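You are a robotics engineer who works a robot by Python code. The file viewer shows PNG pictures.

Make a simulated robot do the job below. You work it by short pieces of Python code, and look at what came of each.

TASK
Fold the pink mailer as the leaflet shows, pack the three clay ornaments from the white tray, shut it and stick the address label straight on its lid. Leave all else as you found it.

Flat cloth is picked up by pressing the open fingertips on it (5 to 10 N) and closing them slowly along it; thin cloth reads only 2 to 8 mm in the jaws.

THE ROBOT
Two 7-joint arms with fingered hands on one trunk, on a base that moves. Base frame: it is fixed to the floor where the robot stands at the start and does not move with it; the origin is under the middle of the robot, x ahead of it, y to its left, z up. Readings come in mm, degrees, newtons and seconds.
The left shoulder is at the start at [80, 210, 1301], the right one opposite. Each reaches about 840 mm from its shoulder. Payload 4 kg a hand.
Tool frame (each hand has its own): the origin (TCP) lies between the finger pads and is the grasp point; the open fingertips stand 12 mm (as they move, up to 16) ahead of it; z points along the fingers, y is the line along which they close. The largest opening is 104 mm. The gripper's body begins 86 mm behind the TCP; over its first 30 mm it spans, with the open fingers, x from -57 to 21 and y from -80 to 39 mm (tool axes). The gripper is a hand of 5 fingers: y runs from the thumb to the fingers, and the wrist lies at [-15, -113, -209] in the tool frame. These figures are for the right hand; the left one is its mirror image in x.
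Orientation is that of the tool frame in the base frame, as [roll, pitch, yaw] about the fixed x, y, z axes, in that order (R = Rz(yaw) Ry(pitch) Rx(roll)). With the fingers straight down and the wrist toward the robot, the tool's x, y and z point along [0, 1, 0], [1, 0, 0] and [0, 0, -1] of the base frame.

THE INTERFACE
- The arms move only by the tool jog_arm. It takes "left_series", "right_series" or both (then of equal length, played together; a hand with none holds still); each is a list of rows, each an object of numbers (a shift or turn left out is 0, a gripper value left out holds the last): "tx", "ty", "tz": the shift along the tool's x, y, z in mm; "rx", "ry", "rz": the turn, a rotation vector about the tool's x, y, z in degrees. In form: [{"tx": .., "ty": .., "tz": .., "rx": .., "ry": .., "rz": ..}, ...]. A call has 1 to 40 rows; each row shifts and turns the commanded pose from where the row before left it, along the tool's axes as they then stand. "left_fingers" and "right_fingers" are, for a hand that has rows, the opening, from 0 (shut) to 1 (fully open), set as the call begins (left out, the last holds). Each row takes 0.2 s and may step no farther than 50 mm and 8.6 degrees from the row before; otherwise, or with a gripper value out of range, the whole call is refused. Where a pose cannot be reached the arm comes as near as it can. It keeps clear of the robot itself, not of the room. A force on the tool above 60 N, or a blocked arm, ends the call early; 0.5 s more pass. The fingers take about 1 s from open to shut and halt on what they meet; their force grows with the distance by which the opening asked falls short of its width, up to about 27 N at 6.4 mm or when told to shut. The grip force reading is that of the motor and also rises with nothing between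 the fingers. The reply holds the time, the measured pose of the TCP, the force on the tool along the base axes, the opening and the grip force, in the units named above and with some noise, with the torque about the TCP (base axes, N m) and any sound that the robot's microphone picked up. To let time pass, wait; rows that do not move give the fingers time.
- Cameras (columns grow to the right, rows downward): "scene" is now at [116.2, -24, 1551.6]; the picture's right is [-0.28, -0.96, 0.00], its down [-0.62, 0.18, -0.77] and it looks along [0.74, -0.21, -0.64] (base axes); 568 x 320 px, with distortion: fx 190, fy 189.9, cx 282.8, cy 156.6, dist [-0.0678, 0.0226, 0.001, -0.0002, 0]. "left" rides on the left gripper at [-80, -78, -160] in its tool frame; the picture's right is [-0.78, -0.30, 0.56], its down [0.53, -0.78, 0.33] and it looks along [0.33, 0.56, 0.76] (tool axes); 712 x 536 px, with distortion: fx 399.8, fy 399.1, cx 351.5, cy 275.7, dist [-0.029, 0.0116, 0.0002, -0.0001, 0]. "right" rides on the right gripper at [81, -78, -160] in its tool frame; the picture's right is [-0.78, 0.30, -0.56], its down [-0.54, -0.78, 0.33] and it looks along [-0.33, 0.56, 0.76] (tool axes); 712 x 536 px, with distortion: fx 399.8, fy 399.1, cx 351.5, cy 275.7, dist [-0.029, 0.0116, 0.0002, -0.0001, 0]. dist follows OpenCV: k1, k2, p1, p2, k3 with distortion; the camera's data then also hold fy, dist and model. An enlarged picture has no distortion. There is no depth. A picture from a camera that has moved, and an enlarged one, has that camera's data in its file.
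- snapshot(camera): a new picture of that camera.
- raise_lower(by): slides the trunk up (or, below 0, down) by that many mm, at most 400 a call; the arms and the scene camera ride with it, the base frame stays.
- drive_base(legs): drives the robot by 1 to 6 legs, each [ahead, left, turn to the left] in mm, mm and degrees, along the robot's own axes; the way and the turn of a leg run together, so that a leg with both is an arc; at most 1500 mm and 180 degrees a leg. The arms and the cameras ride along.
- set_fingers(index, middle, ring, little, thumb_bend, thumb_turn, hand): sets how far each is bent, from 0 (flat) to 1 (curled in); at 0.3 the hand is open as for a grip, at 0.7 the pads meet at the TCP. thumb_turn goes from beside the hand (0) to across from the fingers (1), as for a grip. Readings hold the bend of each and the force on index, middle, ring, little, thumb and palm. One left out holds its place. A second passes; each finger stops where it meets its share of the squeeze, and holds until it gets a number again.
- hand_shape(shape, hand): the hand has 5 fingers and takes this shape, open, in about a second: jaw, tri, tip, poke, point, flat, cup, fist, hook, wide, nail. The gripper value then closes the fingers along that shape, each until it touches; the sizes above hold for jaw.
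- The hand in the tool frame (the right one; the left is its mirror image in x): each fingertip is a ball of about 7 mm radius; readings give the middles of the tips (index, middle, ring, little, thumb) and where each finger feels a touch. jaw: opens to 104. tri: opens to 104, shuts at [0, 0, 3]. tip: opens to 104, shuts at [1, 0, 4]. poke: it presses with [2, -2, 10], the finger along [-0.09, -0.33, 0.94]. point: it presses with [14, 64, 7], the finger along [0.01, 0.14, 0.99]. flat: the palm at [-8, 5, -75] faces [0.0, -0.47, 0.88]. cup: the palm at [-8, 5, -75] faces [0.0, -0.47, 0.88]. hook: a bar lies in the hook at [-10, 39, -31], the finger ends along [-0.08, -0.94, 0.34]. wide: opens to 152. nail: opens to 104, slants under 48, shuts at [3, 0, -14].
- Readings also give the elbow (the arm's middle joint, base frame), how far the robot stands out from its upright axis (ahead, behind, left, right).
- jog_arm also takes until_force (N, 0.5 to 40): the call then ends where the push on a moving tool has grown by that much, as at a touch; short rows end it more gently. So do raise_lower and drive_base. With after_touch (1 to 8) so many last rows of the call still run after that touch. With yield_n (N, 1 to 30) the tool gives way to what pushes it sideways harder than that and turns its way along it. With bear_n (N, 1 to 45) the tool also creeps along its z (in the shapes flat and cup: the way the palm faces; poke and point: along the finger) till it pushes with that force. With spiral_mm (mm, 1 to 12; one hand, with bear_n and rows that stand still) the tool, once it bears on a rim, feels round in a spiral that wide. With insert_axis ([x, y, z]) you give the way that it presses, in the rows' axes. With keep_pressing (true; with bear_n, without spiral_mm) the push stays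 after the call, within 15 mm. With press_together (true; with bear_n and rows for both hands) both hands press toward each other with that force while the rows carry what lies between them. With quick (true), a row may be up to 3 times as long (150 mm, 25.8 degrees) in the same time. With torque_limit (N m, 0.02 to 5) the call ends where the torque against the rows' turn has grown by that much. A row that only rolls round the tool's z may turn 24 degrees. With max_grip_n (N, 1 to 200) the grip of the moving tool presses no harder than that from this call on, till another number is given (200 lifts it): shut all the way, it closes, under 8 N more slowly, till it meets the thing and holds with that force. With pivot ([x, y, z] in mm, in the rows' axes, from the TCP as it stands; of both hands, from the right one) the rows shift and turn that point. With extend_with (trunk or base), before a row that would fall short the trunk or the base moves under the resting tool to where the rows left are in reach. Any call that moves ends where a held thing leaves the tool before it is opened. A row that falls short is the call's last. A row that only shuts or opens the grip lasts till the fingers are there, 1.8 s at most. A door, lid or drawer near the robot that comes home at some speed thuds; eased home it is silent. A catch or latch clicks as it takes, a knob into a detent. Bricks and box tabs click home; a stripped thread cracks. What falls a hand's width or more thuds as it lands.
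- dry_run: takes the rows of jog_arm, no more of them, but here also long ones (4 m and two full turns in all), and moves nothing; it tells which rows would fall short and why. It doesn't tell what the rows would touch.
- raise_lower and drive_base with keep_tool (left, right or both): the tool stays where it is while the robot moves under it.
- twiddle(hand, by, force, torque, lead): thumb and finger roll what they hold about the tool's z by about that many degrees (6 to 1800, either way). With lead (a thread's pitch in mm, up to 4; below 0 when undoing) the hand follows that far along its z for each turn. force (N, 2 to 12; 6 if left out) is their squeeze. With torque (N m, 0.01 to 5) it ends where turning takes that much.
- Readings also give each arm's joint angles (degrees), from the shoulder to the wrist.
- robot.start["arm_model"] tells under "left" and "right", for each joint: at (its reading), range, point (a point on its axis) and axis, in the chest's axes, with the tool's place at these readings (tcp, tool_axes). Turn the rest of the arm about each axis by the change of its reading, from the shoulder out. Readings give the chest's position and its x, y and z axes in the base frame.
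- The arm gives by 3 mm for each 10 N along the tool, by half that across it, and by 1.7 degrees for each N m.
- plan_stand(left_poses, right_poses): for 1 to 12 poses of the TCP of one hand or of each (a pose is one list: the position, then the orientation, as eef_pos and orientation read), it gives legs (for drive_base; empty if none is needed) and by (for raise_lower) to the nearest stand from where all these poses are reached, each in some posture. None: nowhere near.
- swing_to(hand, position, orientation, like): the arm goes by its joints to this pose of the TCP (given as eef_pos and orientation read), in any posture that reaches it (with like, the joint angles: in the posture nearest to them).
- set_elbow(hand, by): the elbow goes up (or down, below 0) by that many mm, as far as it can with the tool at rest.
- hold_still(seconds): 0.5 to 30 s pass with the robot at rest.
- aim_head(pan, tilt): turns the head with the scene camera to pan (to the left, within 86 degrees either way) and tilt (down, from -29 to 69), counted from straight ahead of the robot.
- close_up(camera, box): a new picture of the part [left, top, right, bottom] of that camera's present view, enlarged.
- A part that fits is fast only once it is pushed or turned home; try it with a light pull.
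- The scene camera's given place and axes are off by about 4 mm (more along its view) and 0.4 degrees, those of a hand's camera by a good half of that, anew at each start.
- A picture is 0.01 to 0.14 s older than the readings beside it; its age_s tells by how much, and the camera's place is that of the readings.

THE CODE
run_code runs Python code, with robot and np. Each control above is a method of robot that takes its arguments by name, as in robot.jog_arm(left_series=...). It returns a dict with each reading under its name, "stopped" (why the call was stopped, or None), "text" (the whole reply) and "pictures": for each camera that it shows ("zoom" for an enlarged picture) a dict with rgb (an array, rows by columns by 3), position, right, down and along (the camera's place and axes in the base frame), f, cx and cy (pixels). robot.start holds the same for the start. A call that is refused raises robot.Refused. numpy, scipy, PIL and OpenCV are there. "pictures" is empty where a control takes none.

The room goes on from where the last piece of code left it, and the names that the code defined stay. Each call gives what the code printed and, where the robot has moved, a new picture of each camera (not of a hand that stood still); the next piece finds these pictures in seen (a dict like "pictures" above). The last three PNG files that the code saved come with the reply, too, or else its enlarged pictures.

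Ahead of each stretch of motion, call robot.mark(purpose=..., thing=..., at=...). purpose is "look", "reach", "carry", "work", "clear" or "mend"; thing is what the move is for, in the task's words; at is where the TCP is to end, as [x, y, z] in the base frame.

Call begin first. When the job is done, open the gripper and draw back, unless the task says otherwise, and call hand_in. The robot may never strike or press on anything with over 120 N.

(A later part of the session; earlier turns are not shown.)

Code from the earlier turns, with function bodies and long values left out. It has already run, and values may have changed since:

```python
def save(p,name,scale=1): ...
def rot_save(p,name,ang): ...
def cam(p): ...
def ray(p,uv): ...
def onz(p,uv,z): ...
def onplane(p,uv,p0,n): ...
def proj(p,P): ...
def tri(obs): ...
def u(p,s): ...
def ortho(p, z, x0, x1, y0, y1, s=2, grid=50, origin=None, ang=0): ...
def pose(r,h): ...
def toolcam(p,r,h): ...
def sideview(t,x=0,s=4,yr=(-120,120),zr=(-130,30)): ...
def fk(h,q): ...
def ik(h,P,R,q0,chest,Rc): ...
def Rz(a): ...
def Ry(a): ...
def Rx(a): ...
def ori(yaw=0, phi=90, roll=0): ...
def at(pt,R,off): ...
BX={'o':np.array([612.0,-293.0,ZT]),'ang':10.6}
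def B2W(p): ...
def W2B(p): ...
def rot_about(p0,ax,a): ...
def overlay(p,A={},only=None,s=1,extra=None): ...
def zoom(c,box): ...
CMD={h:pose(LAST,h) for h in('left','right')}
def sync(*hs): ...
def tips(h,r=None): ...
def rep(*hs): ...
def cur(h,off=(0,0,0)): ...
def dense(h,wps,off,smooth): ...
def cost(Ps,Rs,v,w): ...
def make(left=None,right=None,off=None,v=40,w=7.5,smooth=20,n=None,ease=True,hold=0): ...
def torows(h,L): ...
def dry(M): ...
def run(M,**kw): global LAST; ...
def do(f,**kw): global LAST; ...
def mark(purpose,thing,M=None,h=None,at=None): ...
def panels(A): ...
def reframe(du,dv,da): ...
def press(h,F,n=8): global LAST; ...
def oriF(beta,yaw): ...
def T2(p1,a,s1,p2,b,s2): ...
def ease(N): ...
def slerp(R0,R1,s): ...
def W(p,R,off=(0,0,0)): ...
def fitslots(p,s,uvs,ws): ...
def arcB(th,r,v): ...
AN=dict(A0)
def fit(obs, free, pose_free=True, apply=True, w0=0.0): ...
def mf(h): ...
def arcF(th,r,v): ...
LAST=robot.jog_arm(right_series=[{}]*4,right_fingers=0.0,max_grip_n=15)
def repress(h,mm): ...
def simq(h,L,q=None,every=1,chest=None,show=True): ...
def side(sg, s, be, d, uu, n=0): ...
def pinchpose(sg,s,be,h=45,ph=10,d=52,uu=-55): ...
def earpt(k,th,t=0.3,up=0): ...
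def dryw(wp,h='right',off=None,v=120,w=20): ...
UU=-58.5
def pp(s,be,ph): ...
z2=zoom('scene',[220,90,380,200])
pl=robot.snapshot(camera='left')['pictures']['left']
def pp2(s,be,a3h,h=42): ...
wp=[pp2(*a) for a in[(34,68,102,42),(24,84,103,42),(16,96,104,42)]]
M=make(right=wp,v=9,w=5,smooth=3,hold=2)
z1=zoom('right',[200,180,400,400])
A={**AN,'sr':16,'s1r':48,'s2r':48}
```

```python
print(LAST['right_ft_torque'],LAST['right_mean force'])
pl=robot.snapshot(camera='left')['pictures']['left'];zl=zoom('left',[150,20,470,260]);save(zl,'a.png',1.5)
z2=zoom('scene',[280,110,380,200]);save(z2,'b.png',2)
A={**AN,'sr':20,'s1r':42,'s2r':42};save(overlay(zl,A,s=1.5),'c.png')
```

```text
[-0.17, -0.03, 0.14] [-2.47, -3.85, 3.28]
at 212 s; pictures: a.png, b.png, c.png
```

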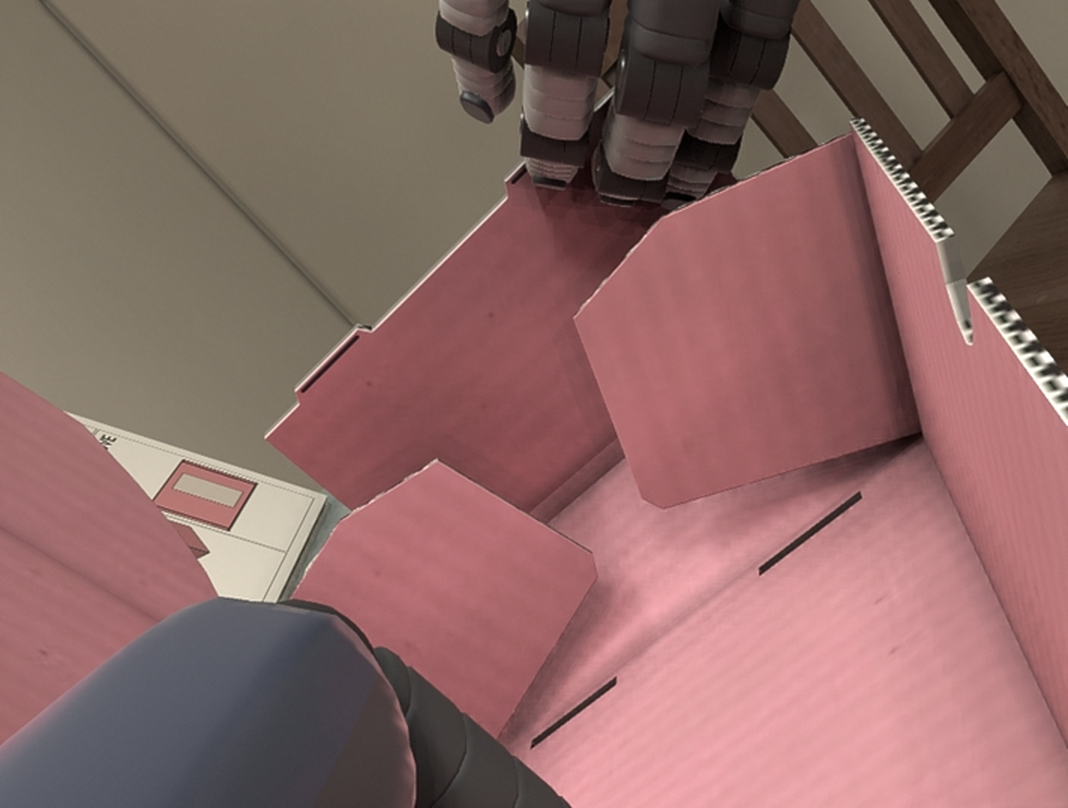

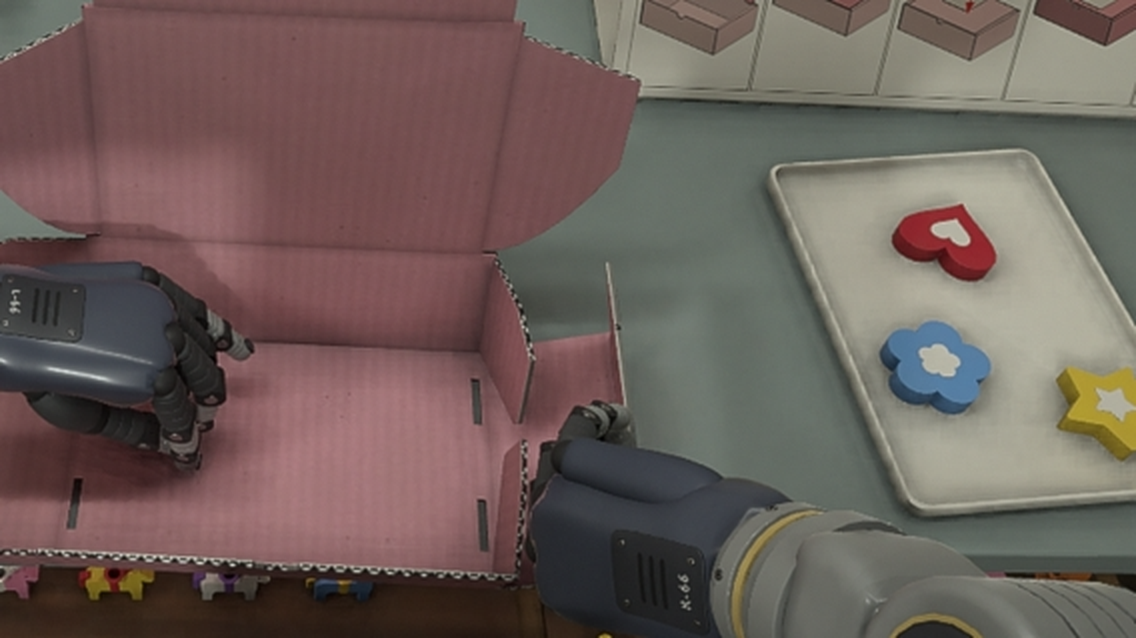

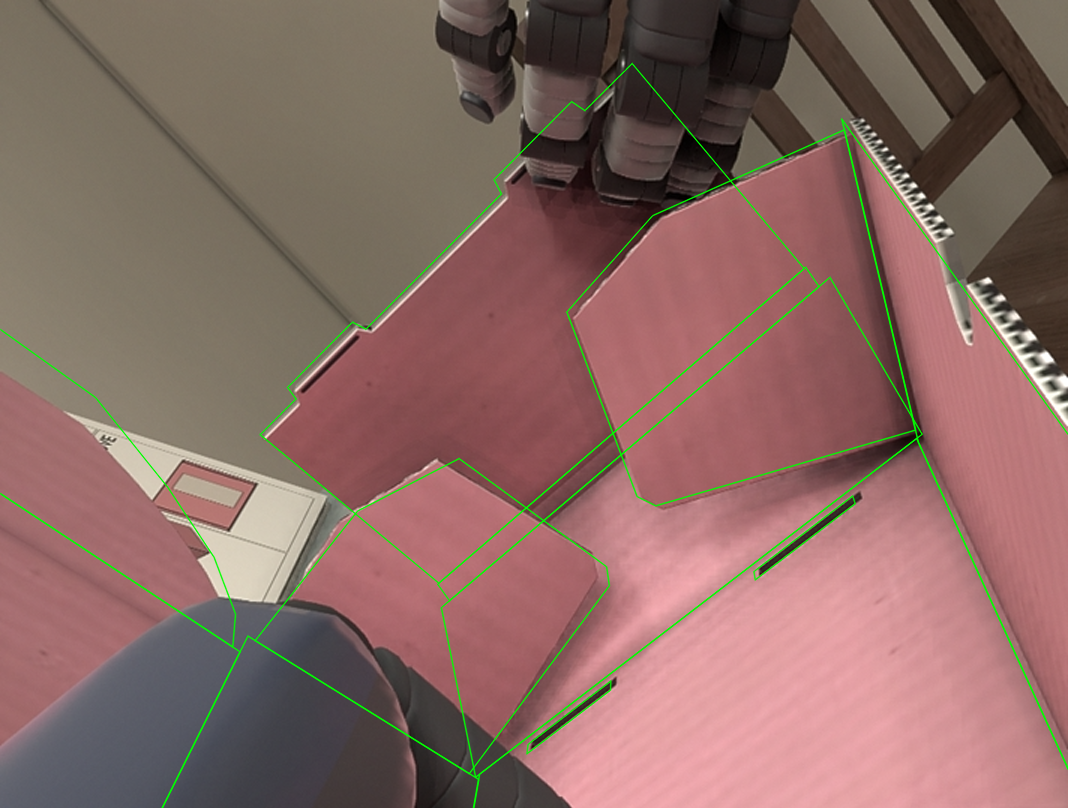

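```python
obs=[(zl,1.5,'br',3,(437,461)),(zl,1.5,'br',2,(594,553)),(zl,1.5,'fr',3,(575,318)),(zl,1.5,'fr',1,(666,508)),(zl,1.5,'f',3,(855,122)),(zl,1.5,'slotr-1',0,(760,574)),(zl,1.5,'slotr1',3,(532,747)),(zl,1.5,'s2r',10,(266,438)),(z2,2,'s2r',10,(607,263)),(z2,2,'slotr1',0,(474,423)),(z2,2,'slotl-1',0,(82,479)),(z2,2,'b',3,(496,253)),(z2,2,'f',3,(515,582)),(z2,2,'sr',2,(608,333))]
AN.update(sr=20,s1r=42,s2r=42)
fit(obs,['b','br','f','fr','sr','s1r','s2r'])
def sq(sg,fo,fw,to,tw,hd=90,uu=0):
    # finger-tip centre (o,w) and thumb-tip centre (o,w) -> TCP pose ; o is outward from the side crease
    F=np.array([uu,sg*(112.1+fo),fw]);T=np.array([uu,sg*(112.1+to),tw]);ph=np.degrees(np.arctan2(to-fo,fw-tw));R=ori(-sg*hd,ph)
    return (F+T)/2-R@[0,0,6],R
for hd in(90,80):
    wp=[pp2(40,52,92),(pp2(40,52,92)[0]+[-30,0,30],pp2(40,52,92)[1]),((-50,-215,125),ori(70,55))]+[sq(-1,*a,hd=hd,uu=-10) for a in[(85,100,132,53),(30,118,75,68),(-10,116,34,66),(-32,100,11,49),(-46,80,10,44),(-50,64,10,36),(-28,31,9,30)]]
    dryw(wp,v=60,w=15);simq('right',make(right=wp,v=40,w=15,smooth=0,ease=False)['right'])
```

```text
pose [-0.6 -0.9 -0.3] {'b': 74.6, 'br': 79.4, 'f': 68.4, 'fr': 89.7, 'sr': 22.4, 's1r': 13.5, 's2r': 72.7} res [1.2 0.8 1.7 2.2 2.  0.5 0.7 1.  1.4 2.8 0.9 2.2 0.2 0.1]
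DRY {'right': 13} every row is in reach
right fingertips at the last pose, as now bent (base frame): [[537.0, -431.0, 856.0], [550.0, -429.0, 856.0], [566.0, -427.0, 858.0], [582.0, -427.0, 871.0], [541.0, -442.0, 857.0]]
0 [ -64. -166.  107.] [0, -17, 17, 133, -136, 78, 71] e 0.0 elbow [-469. -212.  111.]
1 [ -87. -167.  132.] [2, -17, 20, 139, -133, 85, 74] e 0.0 elbow [-471. -208.  112.]
2 [ -78. -179.  130.] [6, -4, 26, 131, -123, 101, 81] e 0.0 elbow [-405. -200.   96.]
3 [ -69. -191.  128.] [10, 5, 29, 120, -117, 111, 89] e 0.0 elbow [-354. -202.   93.]
4 [ -59. -203.  127.] [38, 11, 4, 109, -108, 113, 99] e 0.0 elbow [-334. -230.   95.]
5 [ -50. -215.  125.] [47, 16, -5, 96, -100, 113, 107] e 0.0 elbow [-321. -254.  100.]
6 [ -24. -221.   96.] [54, 27, -22, 73, -89, 113, 94] e 0.0 elbow [-295. -306.  118.]
7 [ -10. -207.   86.] [51, 32, -27, 61, -84, 113, 87] e 0.0 elbow [-273. -322.  131.]
8 [ -10. -169.   97.] [48, 29, -28, 66, -82, 109, 90] e 0.0 elbow [-279. -307.  122.]
9 [ -10. -130.   95.] [45, 26, -29, 70, -82, 104, 91] e 0.0 elbow [-286. -292.  116.]
10 [ -10. -104.   76.] [43, 24, -30, 71, -85, 100, 90] e 0.0 elbow [-290. -284.  112.]
11 [-10. -97.  65.] [42, 24, -34, 80, -97, 97, 98] e 0.0 elbow [-287. -287.  114.]
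12 [-10. -98.  48.] [40, 26, -39, 85, -110, 96, 105] e 0.0 elbow [-278. -291.  118.]
13 [ -10. -103.   36.] [37, 29, -44, 89, -121, 97, 113] e 0.0 elbow [-262. -295.  125.]
DRY {'right': 12} every row is in reach
right fingertips at the last pose, as now bent (base frame): [[538.0, -430.0, 856.0], [551.0, -431.0, 856.0], [567.0, -432.0, 858.0], [583.0, -434.0, 871.0], [540.0, -442.0, 857.0]]
0 [ -64. -166.  107.] [0, -17, 17, 133, -136, 78, 71] e 0.0 elbow [-469. -212.  111.]
1 [ -87. -167.  132.] [1, -17, 20, 139, -133, 85, 74] e 0.0 elbow [-471. -208.  112.]
2 [ -78. -179.  130.] [6, -4, 26, 131, -123, 101, 81] e 0.0 elbow [-405. -200.   96.]
3 [ -69. -191.  128.] [10, 5, 29, 120, -117, 111, 89] e 0.0 elbow [-354. -202.   93.]
4 [ -59. -203.  127.] [38, 11, 4, 109, -108, 113, 99] e 0.0 elbow [-334. -230.   95.]
5 [ -50. -215.  125.] [47, 16, -5, 97, -100, 113, 107] e 0.0 elbow [-321. -254.   99.]
6 [ -24. -221.   96.] [47, 21, -8, 78, -95, 113, 96] e 0.0 elbow [-301. -275.  107.]
7 [ -11. -207.   86.] [44, 24, -9, 70, -93, 112, 91] e 0.0 elbow [-290. -279.  111.]
8 [ -11. -169.   97.] [41, 20, -10, 75, -90, 108, 94] e 0.0 elbow [-300. -264.  105.]
9 [ -11. -129.   95.] [37, 17, -12, 79, -90, 102, 94] e 0.0 elbow [-312. -250.  101.]
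10 [ -11. -104.   76.] [35, 14, -13, 80, -93, 98, 93] e 0.0 elbow [-320. -243.   98.]
11 [-11. -97.  65.] [33, 16, -17, 88, -107, 96, 101] e 0.0 elbow [-314. -246.  100.]
12 [-10. -98.  48.] [30, 18, -22, 92, -120, 96, 109] e 0.0 elbow [-302. -250.  103.]
13 [ -10. -103.   36.] [27, 21, -27, 94, -133, 98, 117] e 0.0 elbow [-283. -255.  108.]
at 212 s; pictures: scene
```

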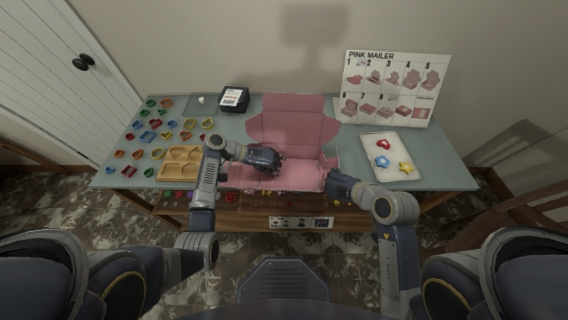

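```python
def pad(L,before=0,after=0,h=None): return ([CMD[h]]*before if before else [])+L+[L[-1]]*after
MR=make(right=[pp2(30,72,98),pp2(42,52,93)],n=6,smooth=4)['right']
pL,RL=cur('left');ML=make(left=[(pL+[0,0,28],RL)],n=2,ease=False)['left']
M={'right':MR,'left':pad(ML,4,0,'left')}
mark('work','pink mailer: right side wall',M,'right');run(M)
p1,R1=pp2(42,52,93)
pS,RS=sq(-1,98,104,142,53,hd=84,uu=-10)
MR=make(right=[(p1+[-30,0,30],R1),((-62,-212,134),ori(68,56)),(pS,RS)],n=14,smooth=15)['right']
RLw=ori(0,76)
ML=make(left=[((-15,58,85),ori(-65,70)),((-70,62,112),ori(-15,76)),((-97,62,92),RLw)],n=15,smooth=20)['left']
M={'right':pad(MR,1,0,'right'),'left':ML}
dry(M)
mark('reach','pink mailer: right inner panel and front wall',M,'right');run(M,right_fingers=0.5,left_fingers=0.35)
```

```text
t 213.8 stopped None ["left joints allow a turn about the tool's z of: [120.0, -170.0]", "right joints allow a turn about the tool's z of: [300.0, -50.0]"]
  right tcp [ -57.4 -161.   104.9] err [1.1 1.2 1.1] 0.3 F [-0.5 -1.4  1. ] w 0.0 ff [13.5, 6.9, 1.6, 0.1, 22.0, 0.0] q [-1, -16, 16, 134, -139, 78, 72]
    idx [ -59.1 -155.9   96.3] mid [ -48.  -157.   111.1] thumb [ -58.4 -167.7  101.4]
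  left tcp [-6.7 56.4 27.3] err [-0.9  0.5 -2.4] 0.2 F [ 0.3 -0.2  0.7] w 0.2 ff [0.0, 0.1, 0.1, 0.0, 0.1, 0.0] q [2, 23, -2, 77, 61, -96, -83]
    idx [-13.6  50.7  25.2] mid [ 4.8 55.5 25.8] thumb [-5.1 53.5 30. ]
DRY {'right': 15, 'left': 15} every row is in reach
left fingertips at the last pose, as now bent (base frame): [[440.0, -287.0, 911.0], [435.0, -269.0, 912.0], [435.0, -253.0, 915.0], [467.0, -234.0, 935.0], [437.0, -279.0, 915.0]]
right fingertips at the last pose, as now bent (base frame): [[548.0, -560.0, 908.0], [565.0, -562.0, 907.0], [581.0, -568.0, 906.0], [597.0, -574.0, 916.0], [551.0, -570.0, 900.0]]
t 218.5 stopped None ["left joints allow a turn about the tool's z of: [280.0, -40.0]", "right joints allow a turn about the tool's z of: [80.0, -270.0]"]
  right tcp [  -9.1 -235.7   83.9] err [1.4 0.9 1.5] 0.4 F [-0.4 -0.4 -0.8] w 51.3 ff [0.0, 0.0, 0.1, 0.0, 0.1, 0.0] q [52, 30, -18, 60, -86, 115, 87]
    idx [ -13.3 -210.2  106.6] mid [   4.7 -211.7  106.2] thumb [ -11.4 -255.9   56.7]
  left tcp [-97.   62.4  91. ] err [-0.   0.4 -1. ] 0.2 F [-0.3  0.4  0.1] w 33.9 ff [0.0, 0.1, 0.0, 0.0, 0.0, 0.0] q [-22, -8, -24, 128, -35, -79, 34]
    idx [-71.5  56.6  92.2] mid [-71.7  73.8  93.4] thumb [-121.5   62.6   81.7]
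at 219 s; pictures: scene, right, left
```

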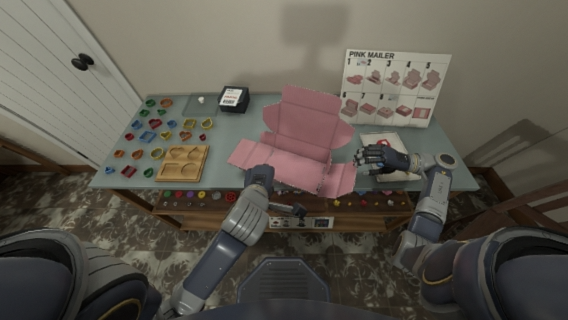

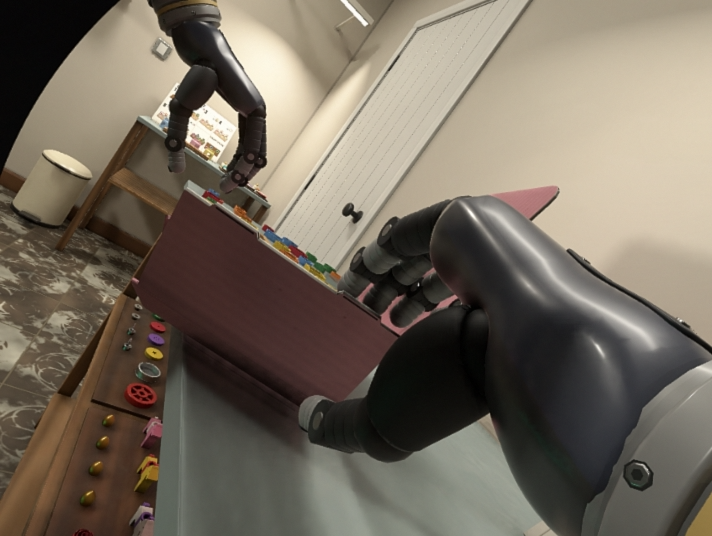

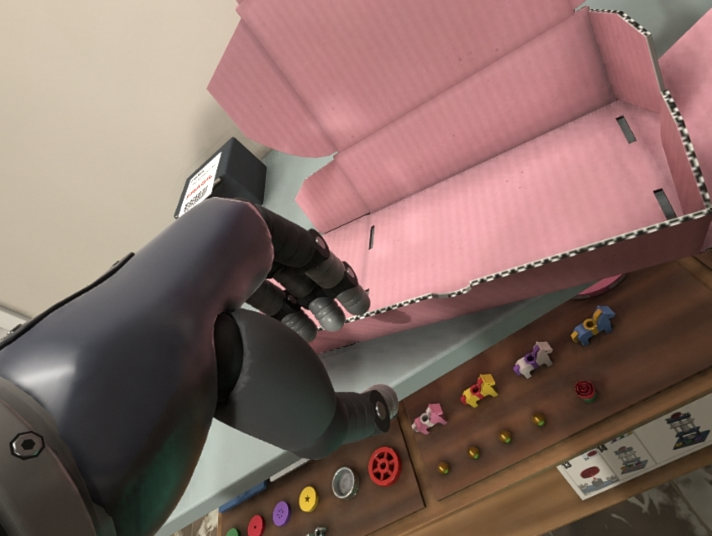

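```python
pl=seen['left'];pr=seen['right'];save(pl,'a.png',1.5)
z2=zoom('scene',[220,80,380,205]);save(z2,'b.png',2);save(pr,'c.png',1.5)
```

```text
at 219 s; pictures: a.png, b.png, c.png
```

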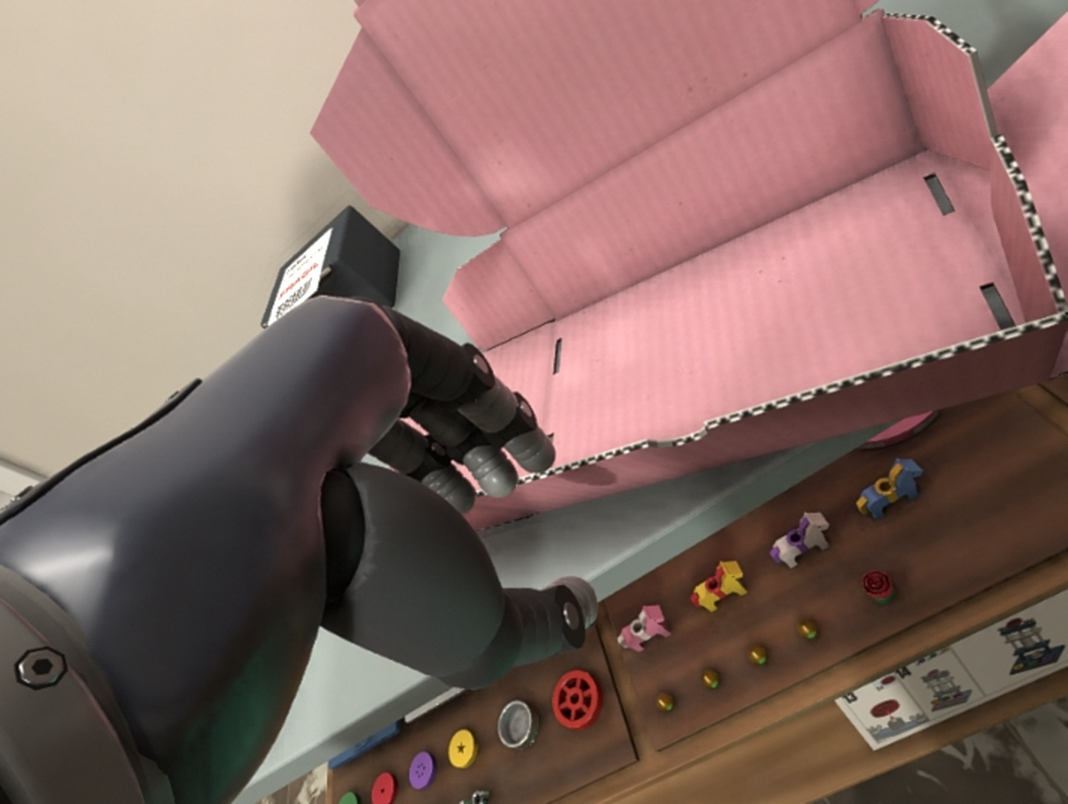

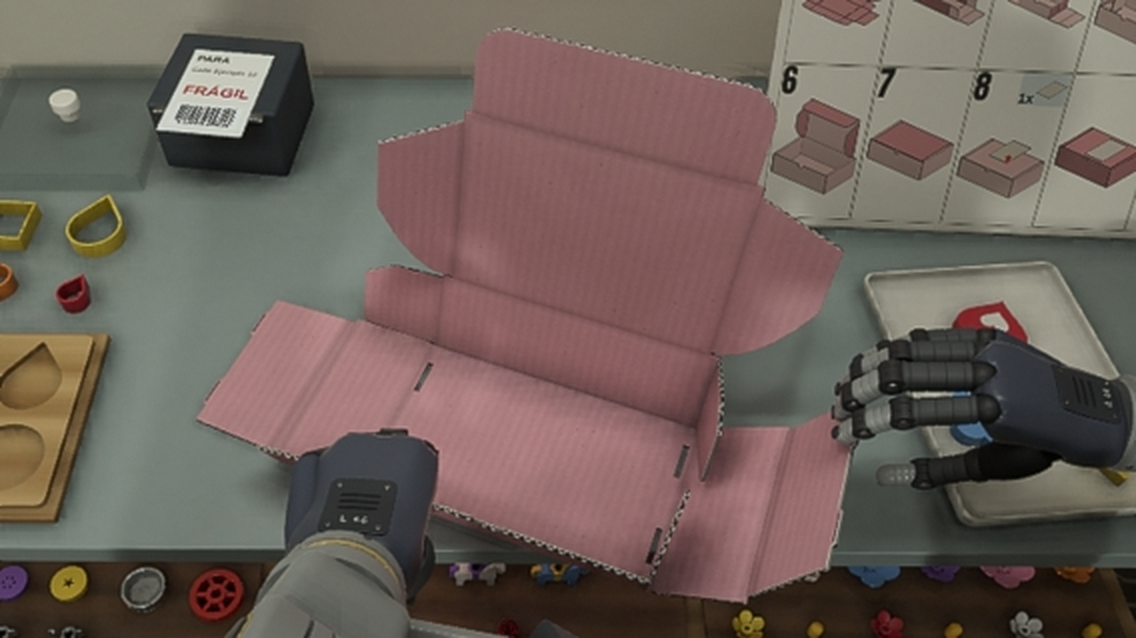

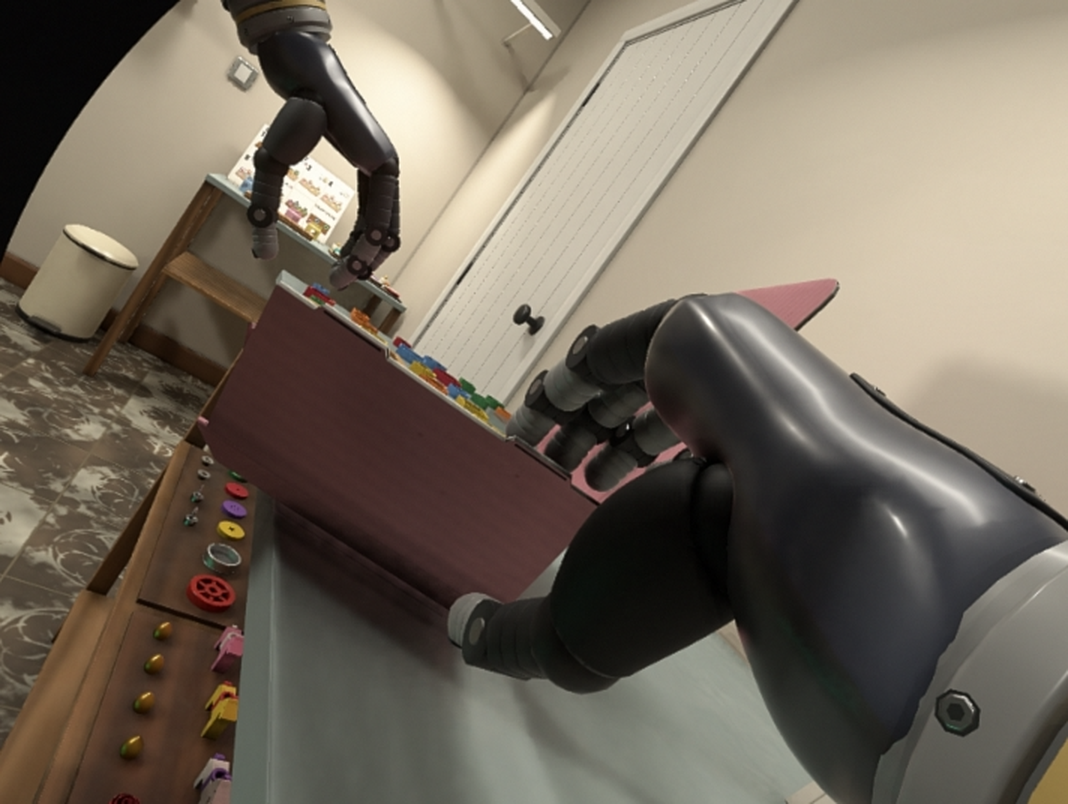

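```python
BX0=dict(o=BX['o'].copy(),ang=BX['ang'])
AN.update(sr=30,s1r=15,s2r=20)
obs=[(pl,1.5,'slotr1',0,(942,215)),(pl,1.5,'slotr1',3,(924,177)),(pl,1.5,'slotr-1',0,(980,286)),(pl,1.5,'slotl1',0,(558,372)),(pl,1.5,'slotl1',3,(562,338)),(pl,1.5,'b',3,(882,13)),(pl,1.5,'b',2,(502,231)),(pl,1.5,'wl',5,(311,133)),(pl,1.5,'lid',2,(355,18)),(pl,1.5,'fr',3,(998,137)),(pl,1.5,'br',3,(975,53)),(pl,1.5,'bl',3,(444,298)),
(z2,2,'s2l',1,(197,418)),(z2,2,'s2l',10,(277,301)),(z2,2,'f',3,(653,583)),(z2,2,'b',3,(719,354)),(z2,2,'lid',3,(764,187)),(z2,2,'lid',2,(465,112)),(z2,2,'wr',5,(842,250)),(z2,2,'sr',1,(746,600)),(z2,2,'s2r',1,(829,567)),(pr,1.5,'s2r',1,(281,272)),(pr,1.5,'sr',1,(200,421))]
fit(obs,['b','br','f','fr','sr','s1r','s2r','lid','wl','wr','bl'])
print(BX,BX0)
E=[onz(z2,u(q,2),823) for q in[(5,551),(240,550),(1130,553),(900,552)]];print(np.round(E),W2B(np.array(E)))
d=E[2]-E[0];print('edge normal',np.degrees(np.arctan2(d[0],-d[1])))
save(overlay(pl,AN,s=1.5),'a.png');save(overlay(z2,AN,s=2),'b.png');save(overlay(pr,AN,s=1.5),'c.png');rep()
```

```text
pose [ 20.6 -13.8 -17.7] {'b': 72.4, 'br': 76.5, 'f': 69.5, 'fr': 84.0, 'sr': 31.8, 's1r': 30.7, 's2r': 0.6, 'lid': 4.5, 'wl': 17.8, 'wr': -0.1, 'bl': -2.1} res [0.6 1.1 0.9 2.  1.3 3.2 2.4 2.1 2.7 2.4 2.7 0.7 3.6 1.6 2.5 3.8 1.6 1.1
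 1.5 2.3 1.9 3.  2. ]
{'o': array([ 559.9, -343.1,  823. ]), 'ang': np.float64(-11.348841950884026)} {'o': array([ 538. , -331.7,  823. ]), 'ang': np.float64(6.3908692204978435)}
[[ 417.   17.  823.]
 [ 448. -148.  823.]
 [ 560. -776.  823.]
 [ 531. -614.  823.]] [[-211.5  325.1    0. ]
 [-148.4  168.8   -0. ]
 [  85.2 -424.4    0. ]
 [  25.1 -271.4    0. ]]
edge normal 10.243081396842445
t 218.5 stopped None ["left joints allow a turn about the tool's z of: [280.0, -40.0]", "right joints allow a turn about the tool's z of: [80.0, -270.0]"]
  left tcp [-135.2   36.7   91. ] err [-0.1  0.3 -1. ] 0.2 F [-0.4  0.3  0.1] w 33.9 ff [0.0, 0.1, 0.0, 0.0, 0.0, 0.0] q [-22, -8, -24, 128, -35, -79, 34]
    idx [-109.2   39.    92.2] mid [-114.6   55.3   93.4] thumb [-158.6   29.4   81.7]
  right tcp [  39.4 -220.4   83.9] err [1.1 1.3 1.5] 0.4 F [-0.3 -0.5 -0.8] w 51.3 ff [0.0, 0.0, 0.1, 0.0, 0.1, 0.0] q [52, 30, -18, 60, -86, 115, 87]
    idx [  27.6 -197.5  106.6] mid [  45.2 -193.3  106.2] thumb [  43.3 -240.4   56.7]
at 219 s; pictures: a.png, b.png, c.png
```

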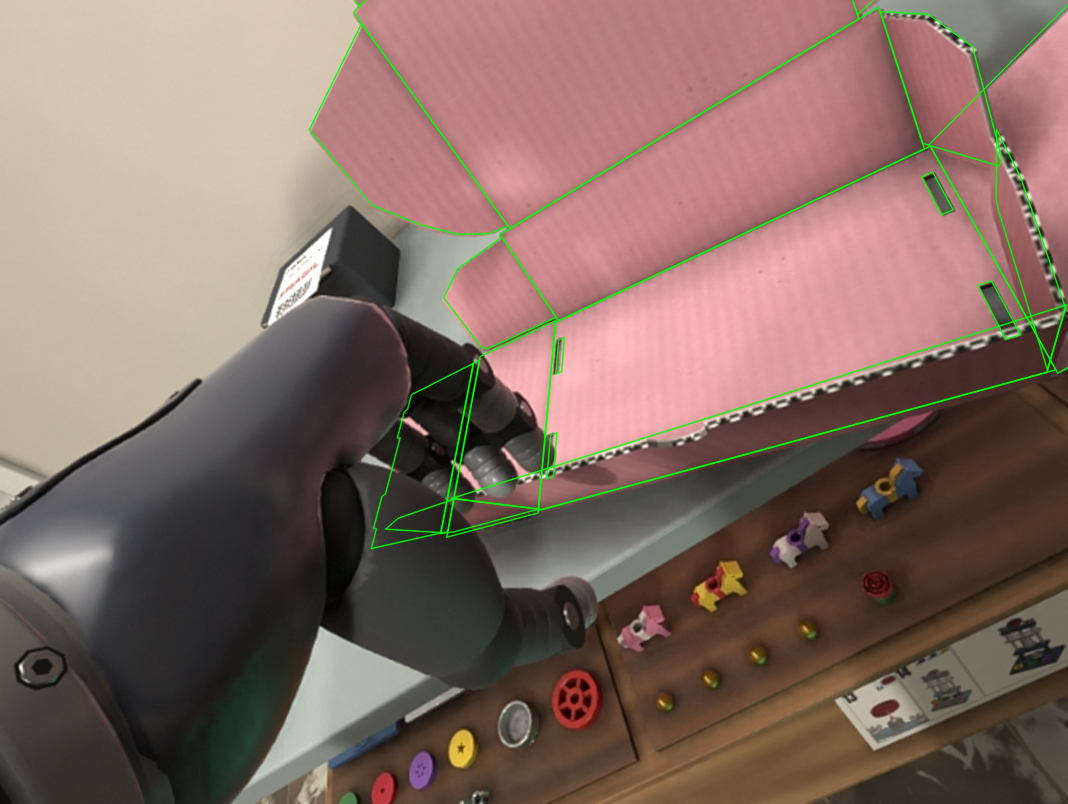

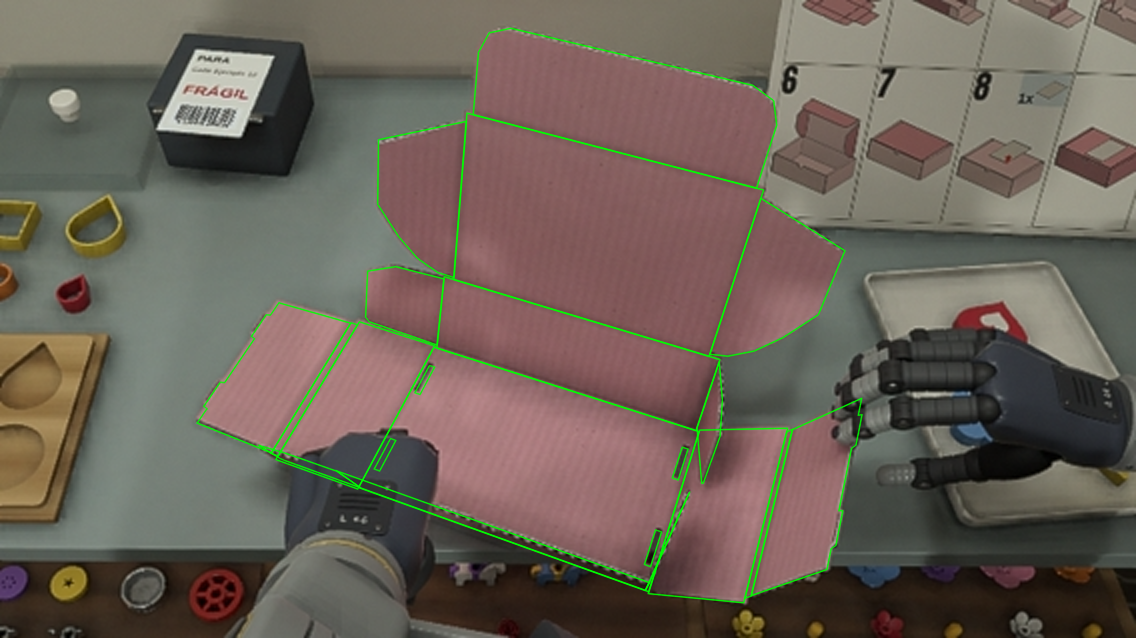

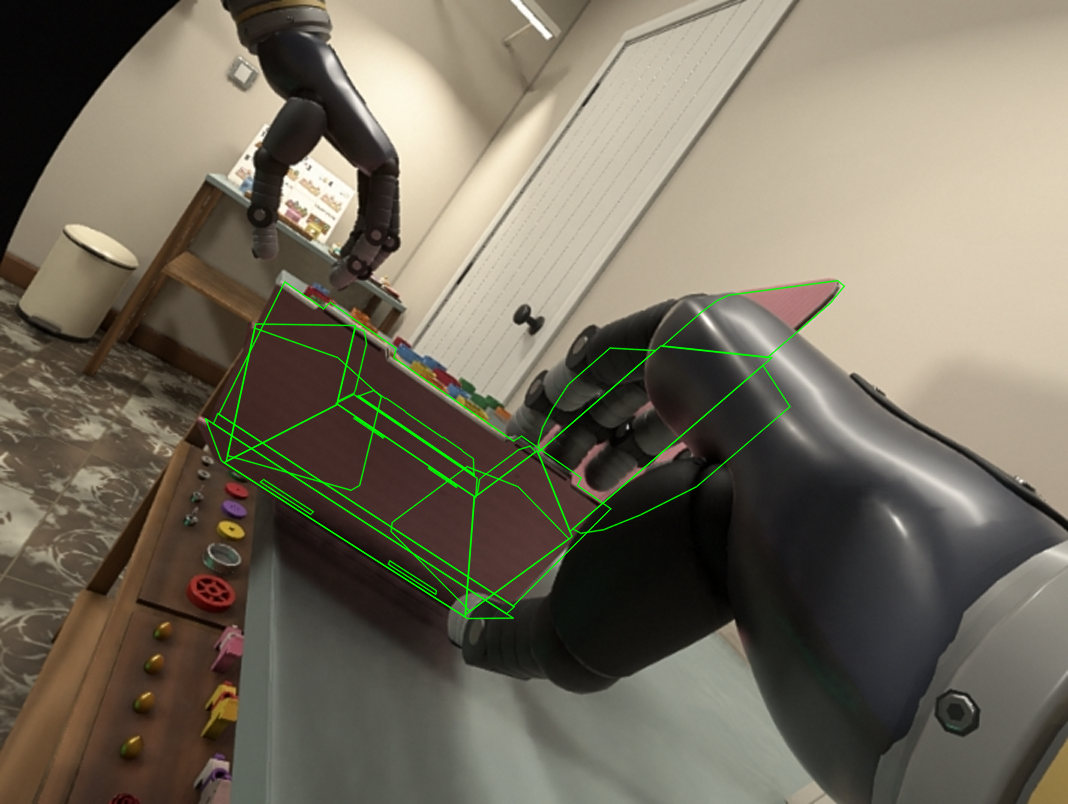

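```python
pR,RR=cur('right')
MR=make(right=[(pR+[0,4,18],RR),(pR+[0,-8,30],RR),(pR+[0,-42,24],RR)],n=6,smooth=6)['right']
RLw=ori(0,73)
ML=make(left=[((-101,58,86),RLw)],n=6)['left']
M={'right':MR,'left':ML};dry(M)
mark('mend','pink mailer: front wall',M,'left');run(M)
```

```text
DRY {'right': 6, 'left': 6} every row is in reach
left fingertips at the last pose, as now bent (base frame): [[496.0, -277.0, 910.0], [499.0, -260.0, 911.0], [502.0, -244.0, 915.0], [504.0, -228.0, 927.0], [449.0, -261.0, 897.0]]
right fingertips at the last pose, as now bent (base frame): [[539.0, -584.0, 952.0], [557.0, -584.0, 952.0], [573.0, -586.0, 955.0], [589.0, -594.0, 965.0], [546.0, -628.0, 902.0]]
t 220.1 stopped None ["left joints allow a turn about the tool's z of: [260.0, -80.0]", "right joints allow a turn about the tool's z of: [80.0, -260.0]"]
  right tcp [  37.8 -261.8  105.6] err [-0.5  1.9 -0.8] 0.3 F [ 0.  -0.6 -0.6] w 51.4 ff [0.0, 0.1, 0.1, 0.1, 0.0, 0.1] q [66, 36, -37, 59, -74, 114, 88]
    idx [  26.  -238.9  128.3] mid [  43.6 -234.7  127.9] thumb [  41.8 -281.8   78.4]
  left tcp [-101.2   59.    84.5] err [-0.2  1.  -1.5] 0.3 F [-0.2  0.3 -0.8] w 33.9 ff [0.2, 0.0, 0.1, 0.0, 0.0, 0.0] q [-15, -10, -10, 126, -4, -63, 2]
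    idx [-75.9  53.2  86.9] mid [-76.1  70.4  88.2] thumb [-125.3   59.3   74.1]
at 220 s; pictures: scene, right, left
```

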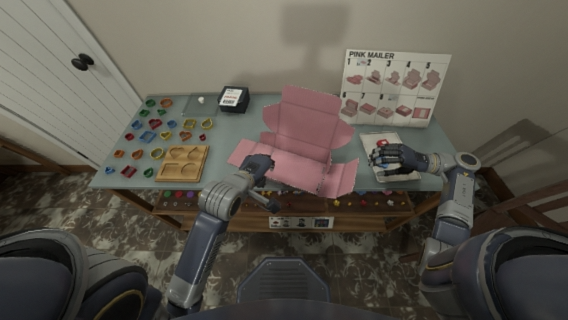

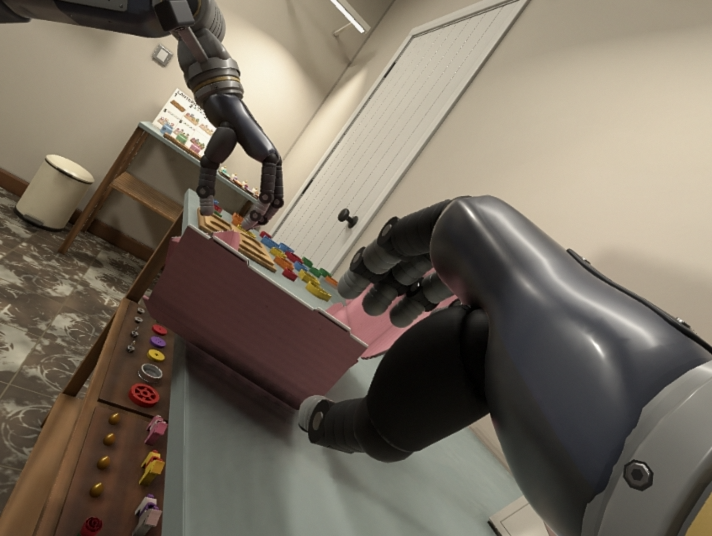

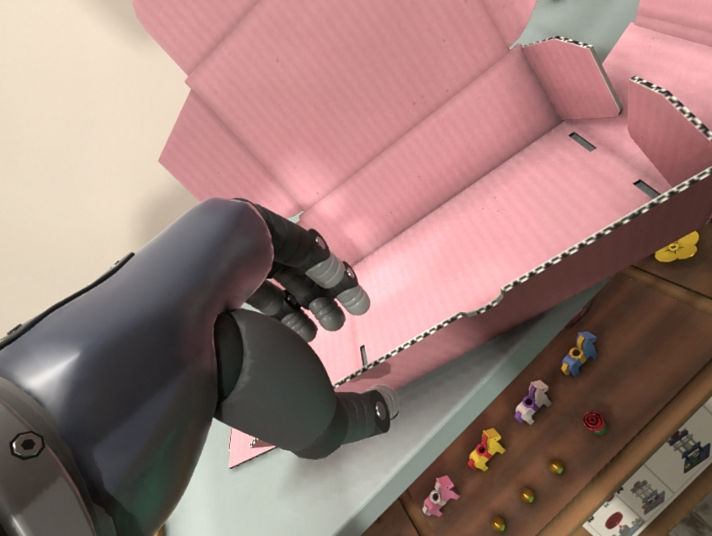

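```python
save(overlay(seen['left'],AN,s=1.5),'a.png');save(overlay(seen['right'],AN,s=1.5),'c.png')
```

```text
at 220 s; pictures: a.png, c.png
```

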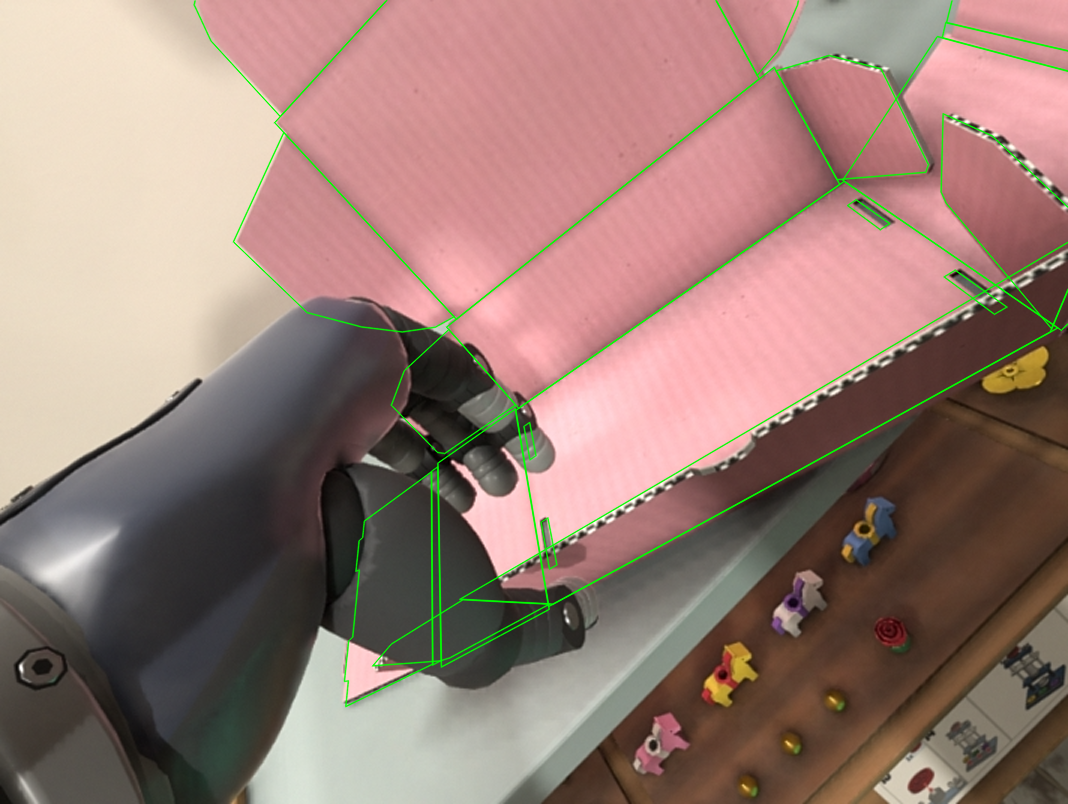

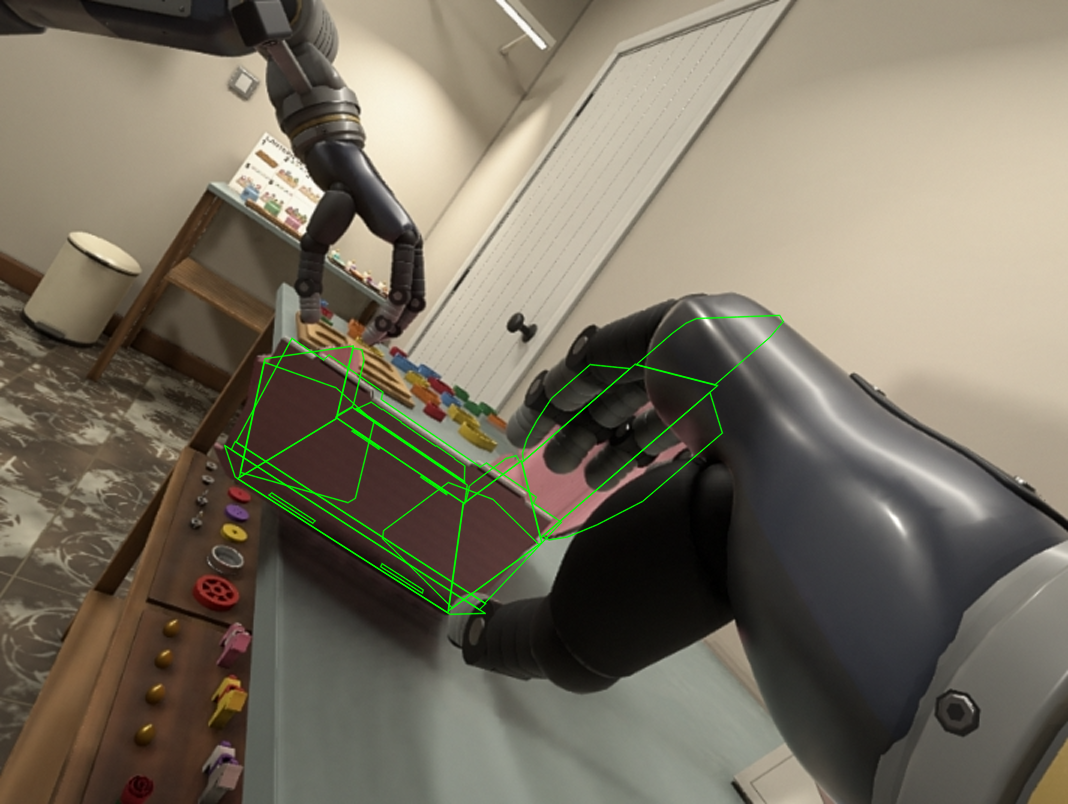

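```python
M=make(left=[(arcF(69.5,46,58),ori(0,72))],v=14)
mark('mend','pink mailer: front wall',M);run(M)
run(make(left=[cur('left')],n=1),left_fingers=0.0)
BX['o']=np.array([525,-316,823.]);BX['ang']=11.5
ML=make(left=[((-71.2,58,47),ori(2,92))],n=10)['left']
pS,RS=sq(-1,112,88,155,37,hd=84,uu=-10)
pR,RR=cur('right');print(pR,pS)
MR=make(right=[((pR[0]*.6,pR[1]+12,pR[2]-12),RS),(pS,RS)],n=10,smooth=15)['right']
M={'left':ML,'right':MR};dry(M)
mark('mend','pink mailer',M,'left');run(M)
```

```text
t 221.6 stopped None ["left joints allow a turn about the tool's z of: [280.0, -90.0]"]
  left tcp [-87.2  58.2  42.6] err [-0.1  0.2 -2. ] 0.5 F [ 0.1 -0.4 -0.3] w 33.9 ff [0.0, 0.1, 0.1, 0.0, 0.1, 0.0] q [-15, -12, -9, 118, -4, -52, 2]
    idx [-61.8  52.4  45.3] mid [-62.1  69.6  46.6] thumb [-111.1   58.4   31.8]
t 223.3 stopped None ["left joints allow a turn about the tool's z of: [280.0, -90.0]"]
  left tcp [-87.3  58.1  42.1] err [-0.2  0.1 -2.5] 0.5 F [-0.8 -0.2  0.3] w 0.0 ff [11.5, 2.0, 2.4, 0.9, 16.8, 0.1] q [-15, -12, -9, 118, -3, -52, 2]
    idx [-81.3  51.4  39.4] mid [-82.   69.2  41.3] thumb [-94.1  58.3  37.4]
[ -38.2 -291.4  106.4] [ -10.5 -250.2   66.4]
DRY {'left': 10, 'right': 10} every row is in reach
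left fingertips at the last pose, as now bent (base frame): [[449.0, -279.0, 864.0], [446.0, -261.0, 865.0], [441.0, -246.0, 869.0], [437.0, -230.0, 881.0], [436.0, -275.0, 866.0]]
right fingertips at the last pose, as now bent (base frame): [[556.0, -539.0, 912.0], [574.0, -537.0, 912.0], [590.0, -538.0, 915.0], [606.0, -544.0, 925.0], [567.0, -582.0, 862.0]]
t 225.7 stopped None ["left joints allow a turn about the tool's z of: [250.0, -40.0]", "right joints allow a turn about the tool's z of: [80.0, -260.0]"]
  left tcp [-71.8  59.2  44.7] err [-0.6  1.2 -2.3] 0.1 F [-0.5 -0.4 -0.2] w 0.0 ff [17.8, 3.8, 2.5, 0.7, 24.7, 0.1] q [-19, 2, -20, 118, -22, -92, 36]
    idx [-68.2  53.7  40.8] mid [-67.5  70.4  42.1] thumb [-79.8  57.7  42.7]
  right tcp [  -9.2 -249.    67.3] err [1.3 1.2 0.9] 0.4 F [0.6 0.6 0.4] w 51.4 ff [0.0, 0.1, 0.0, 0.0, 0.1, 0.1] q [60, 41, -51, 49, -66, 108, 77]
    idx [ -13.5 -223.8   90.3] mid [   4.5 -225.2   89.9] thumb [ -11.5 -268.9   39.9]
at 226 s; pictures: scene, right, left
```

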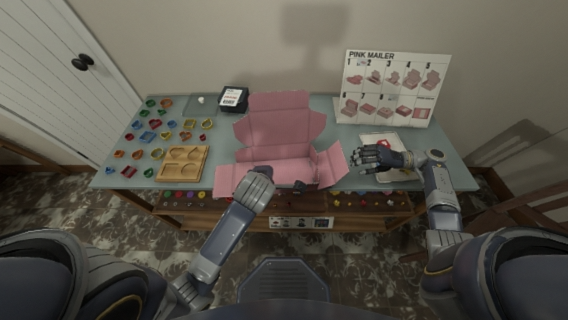

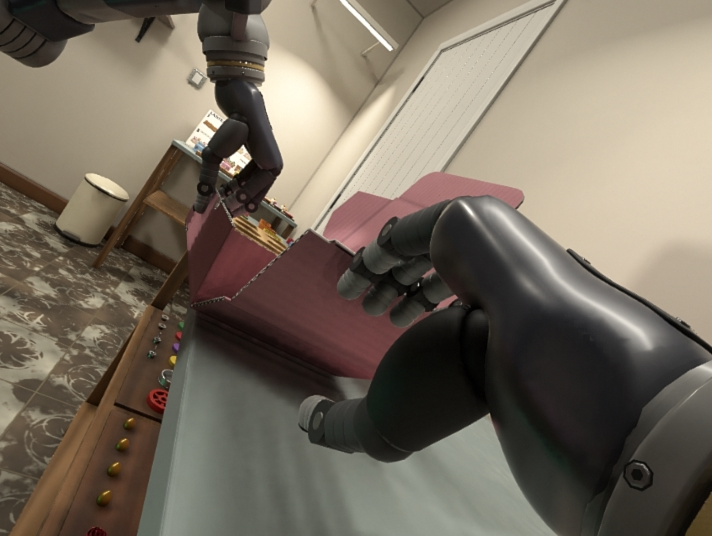

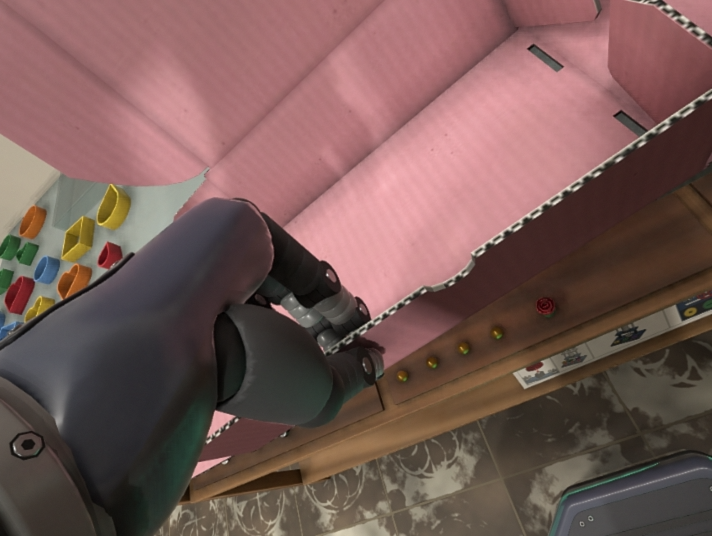

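```python
pl=seen['left'];pr=seen['right'];save(pl,'a.png',1.5)
z2=zoom('scene',[210,85,370,205]);save(z2,'b.png',2);save(pr,'c.png',1.5)
```

```text
at 226 s; pictures: a.png, b.png, c.png
```

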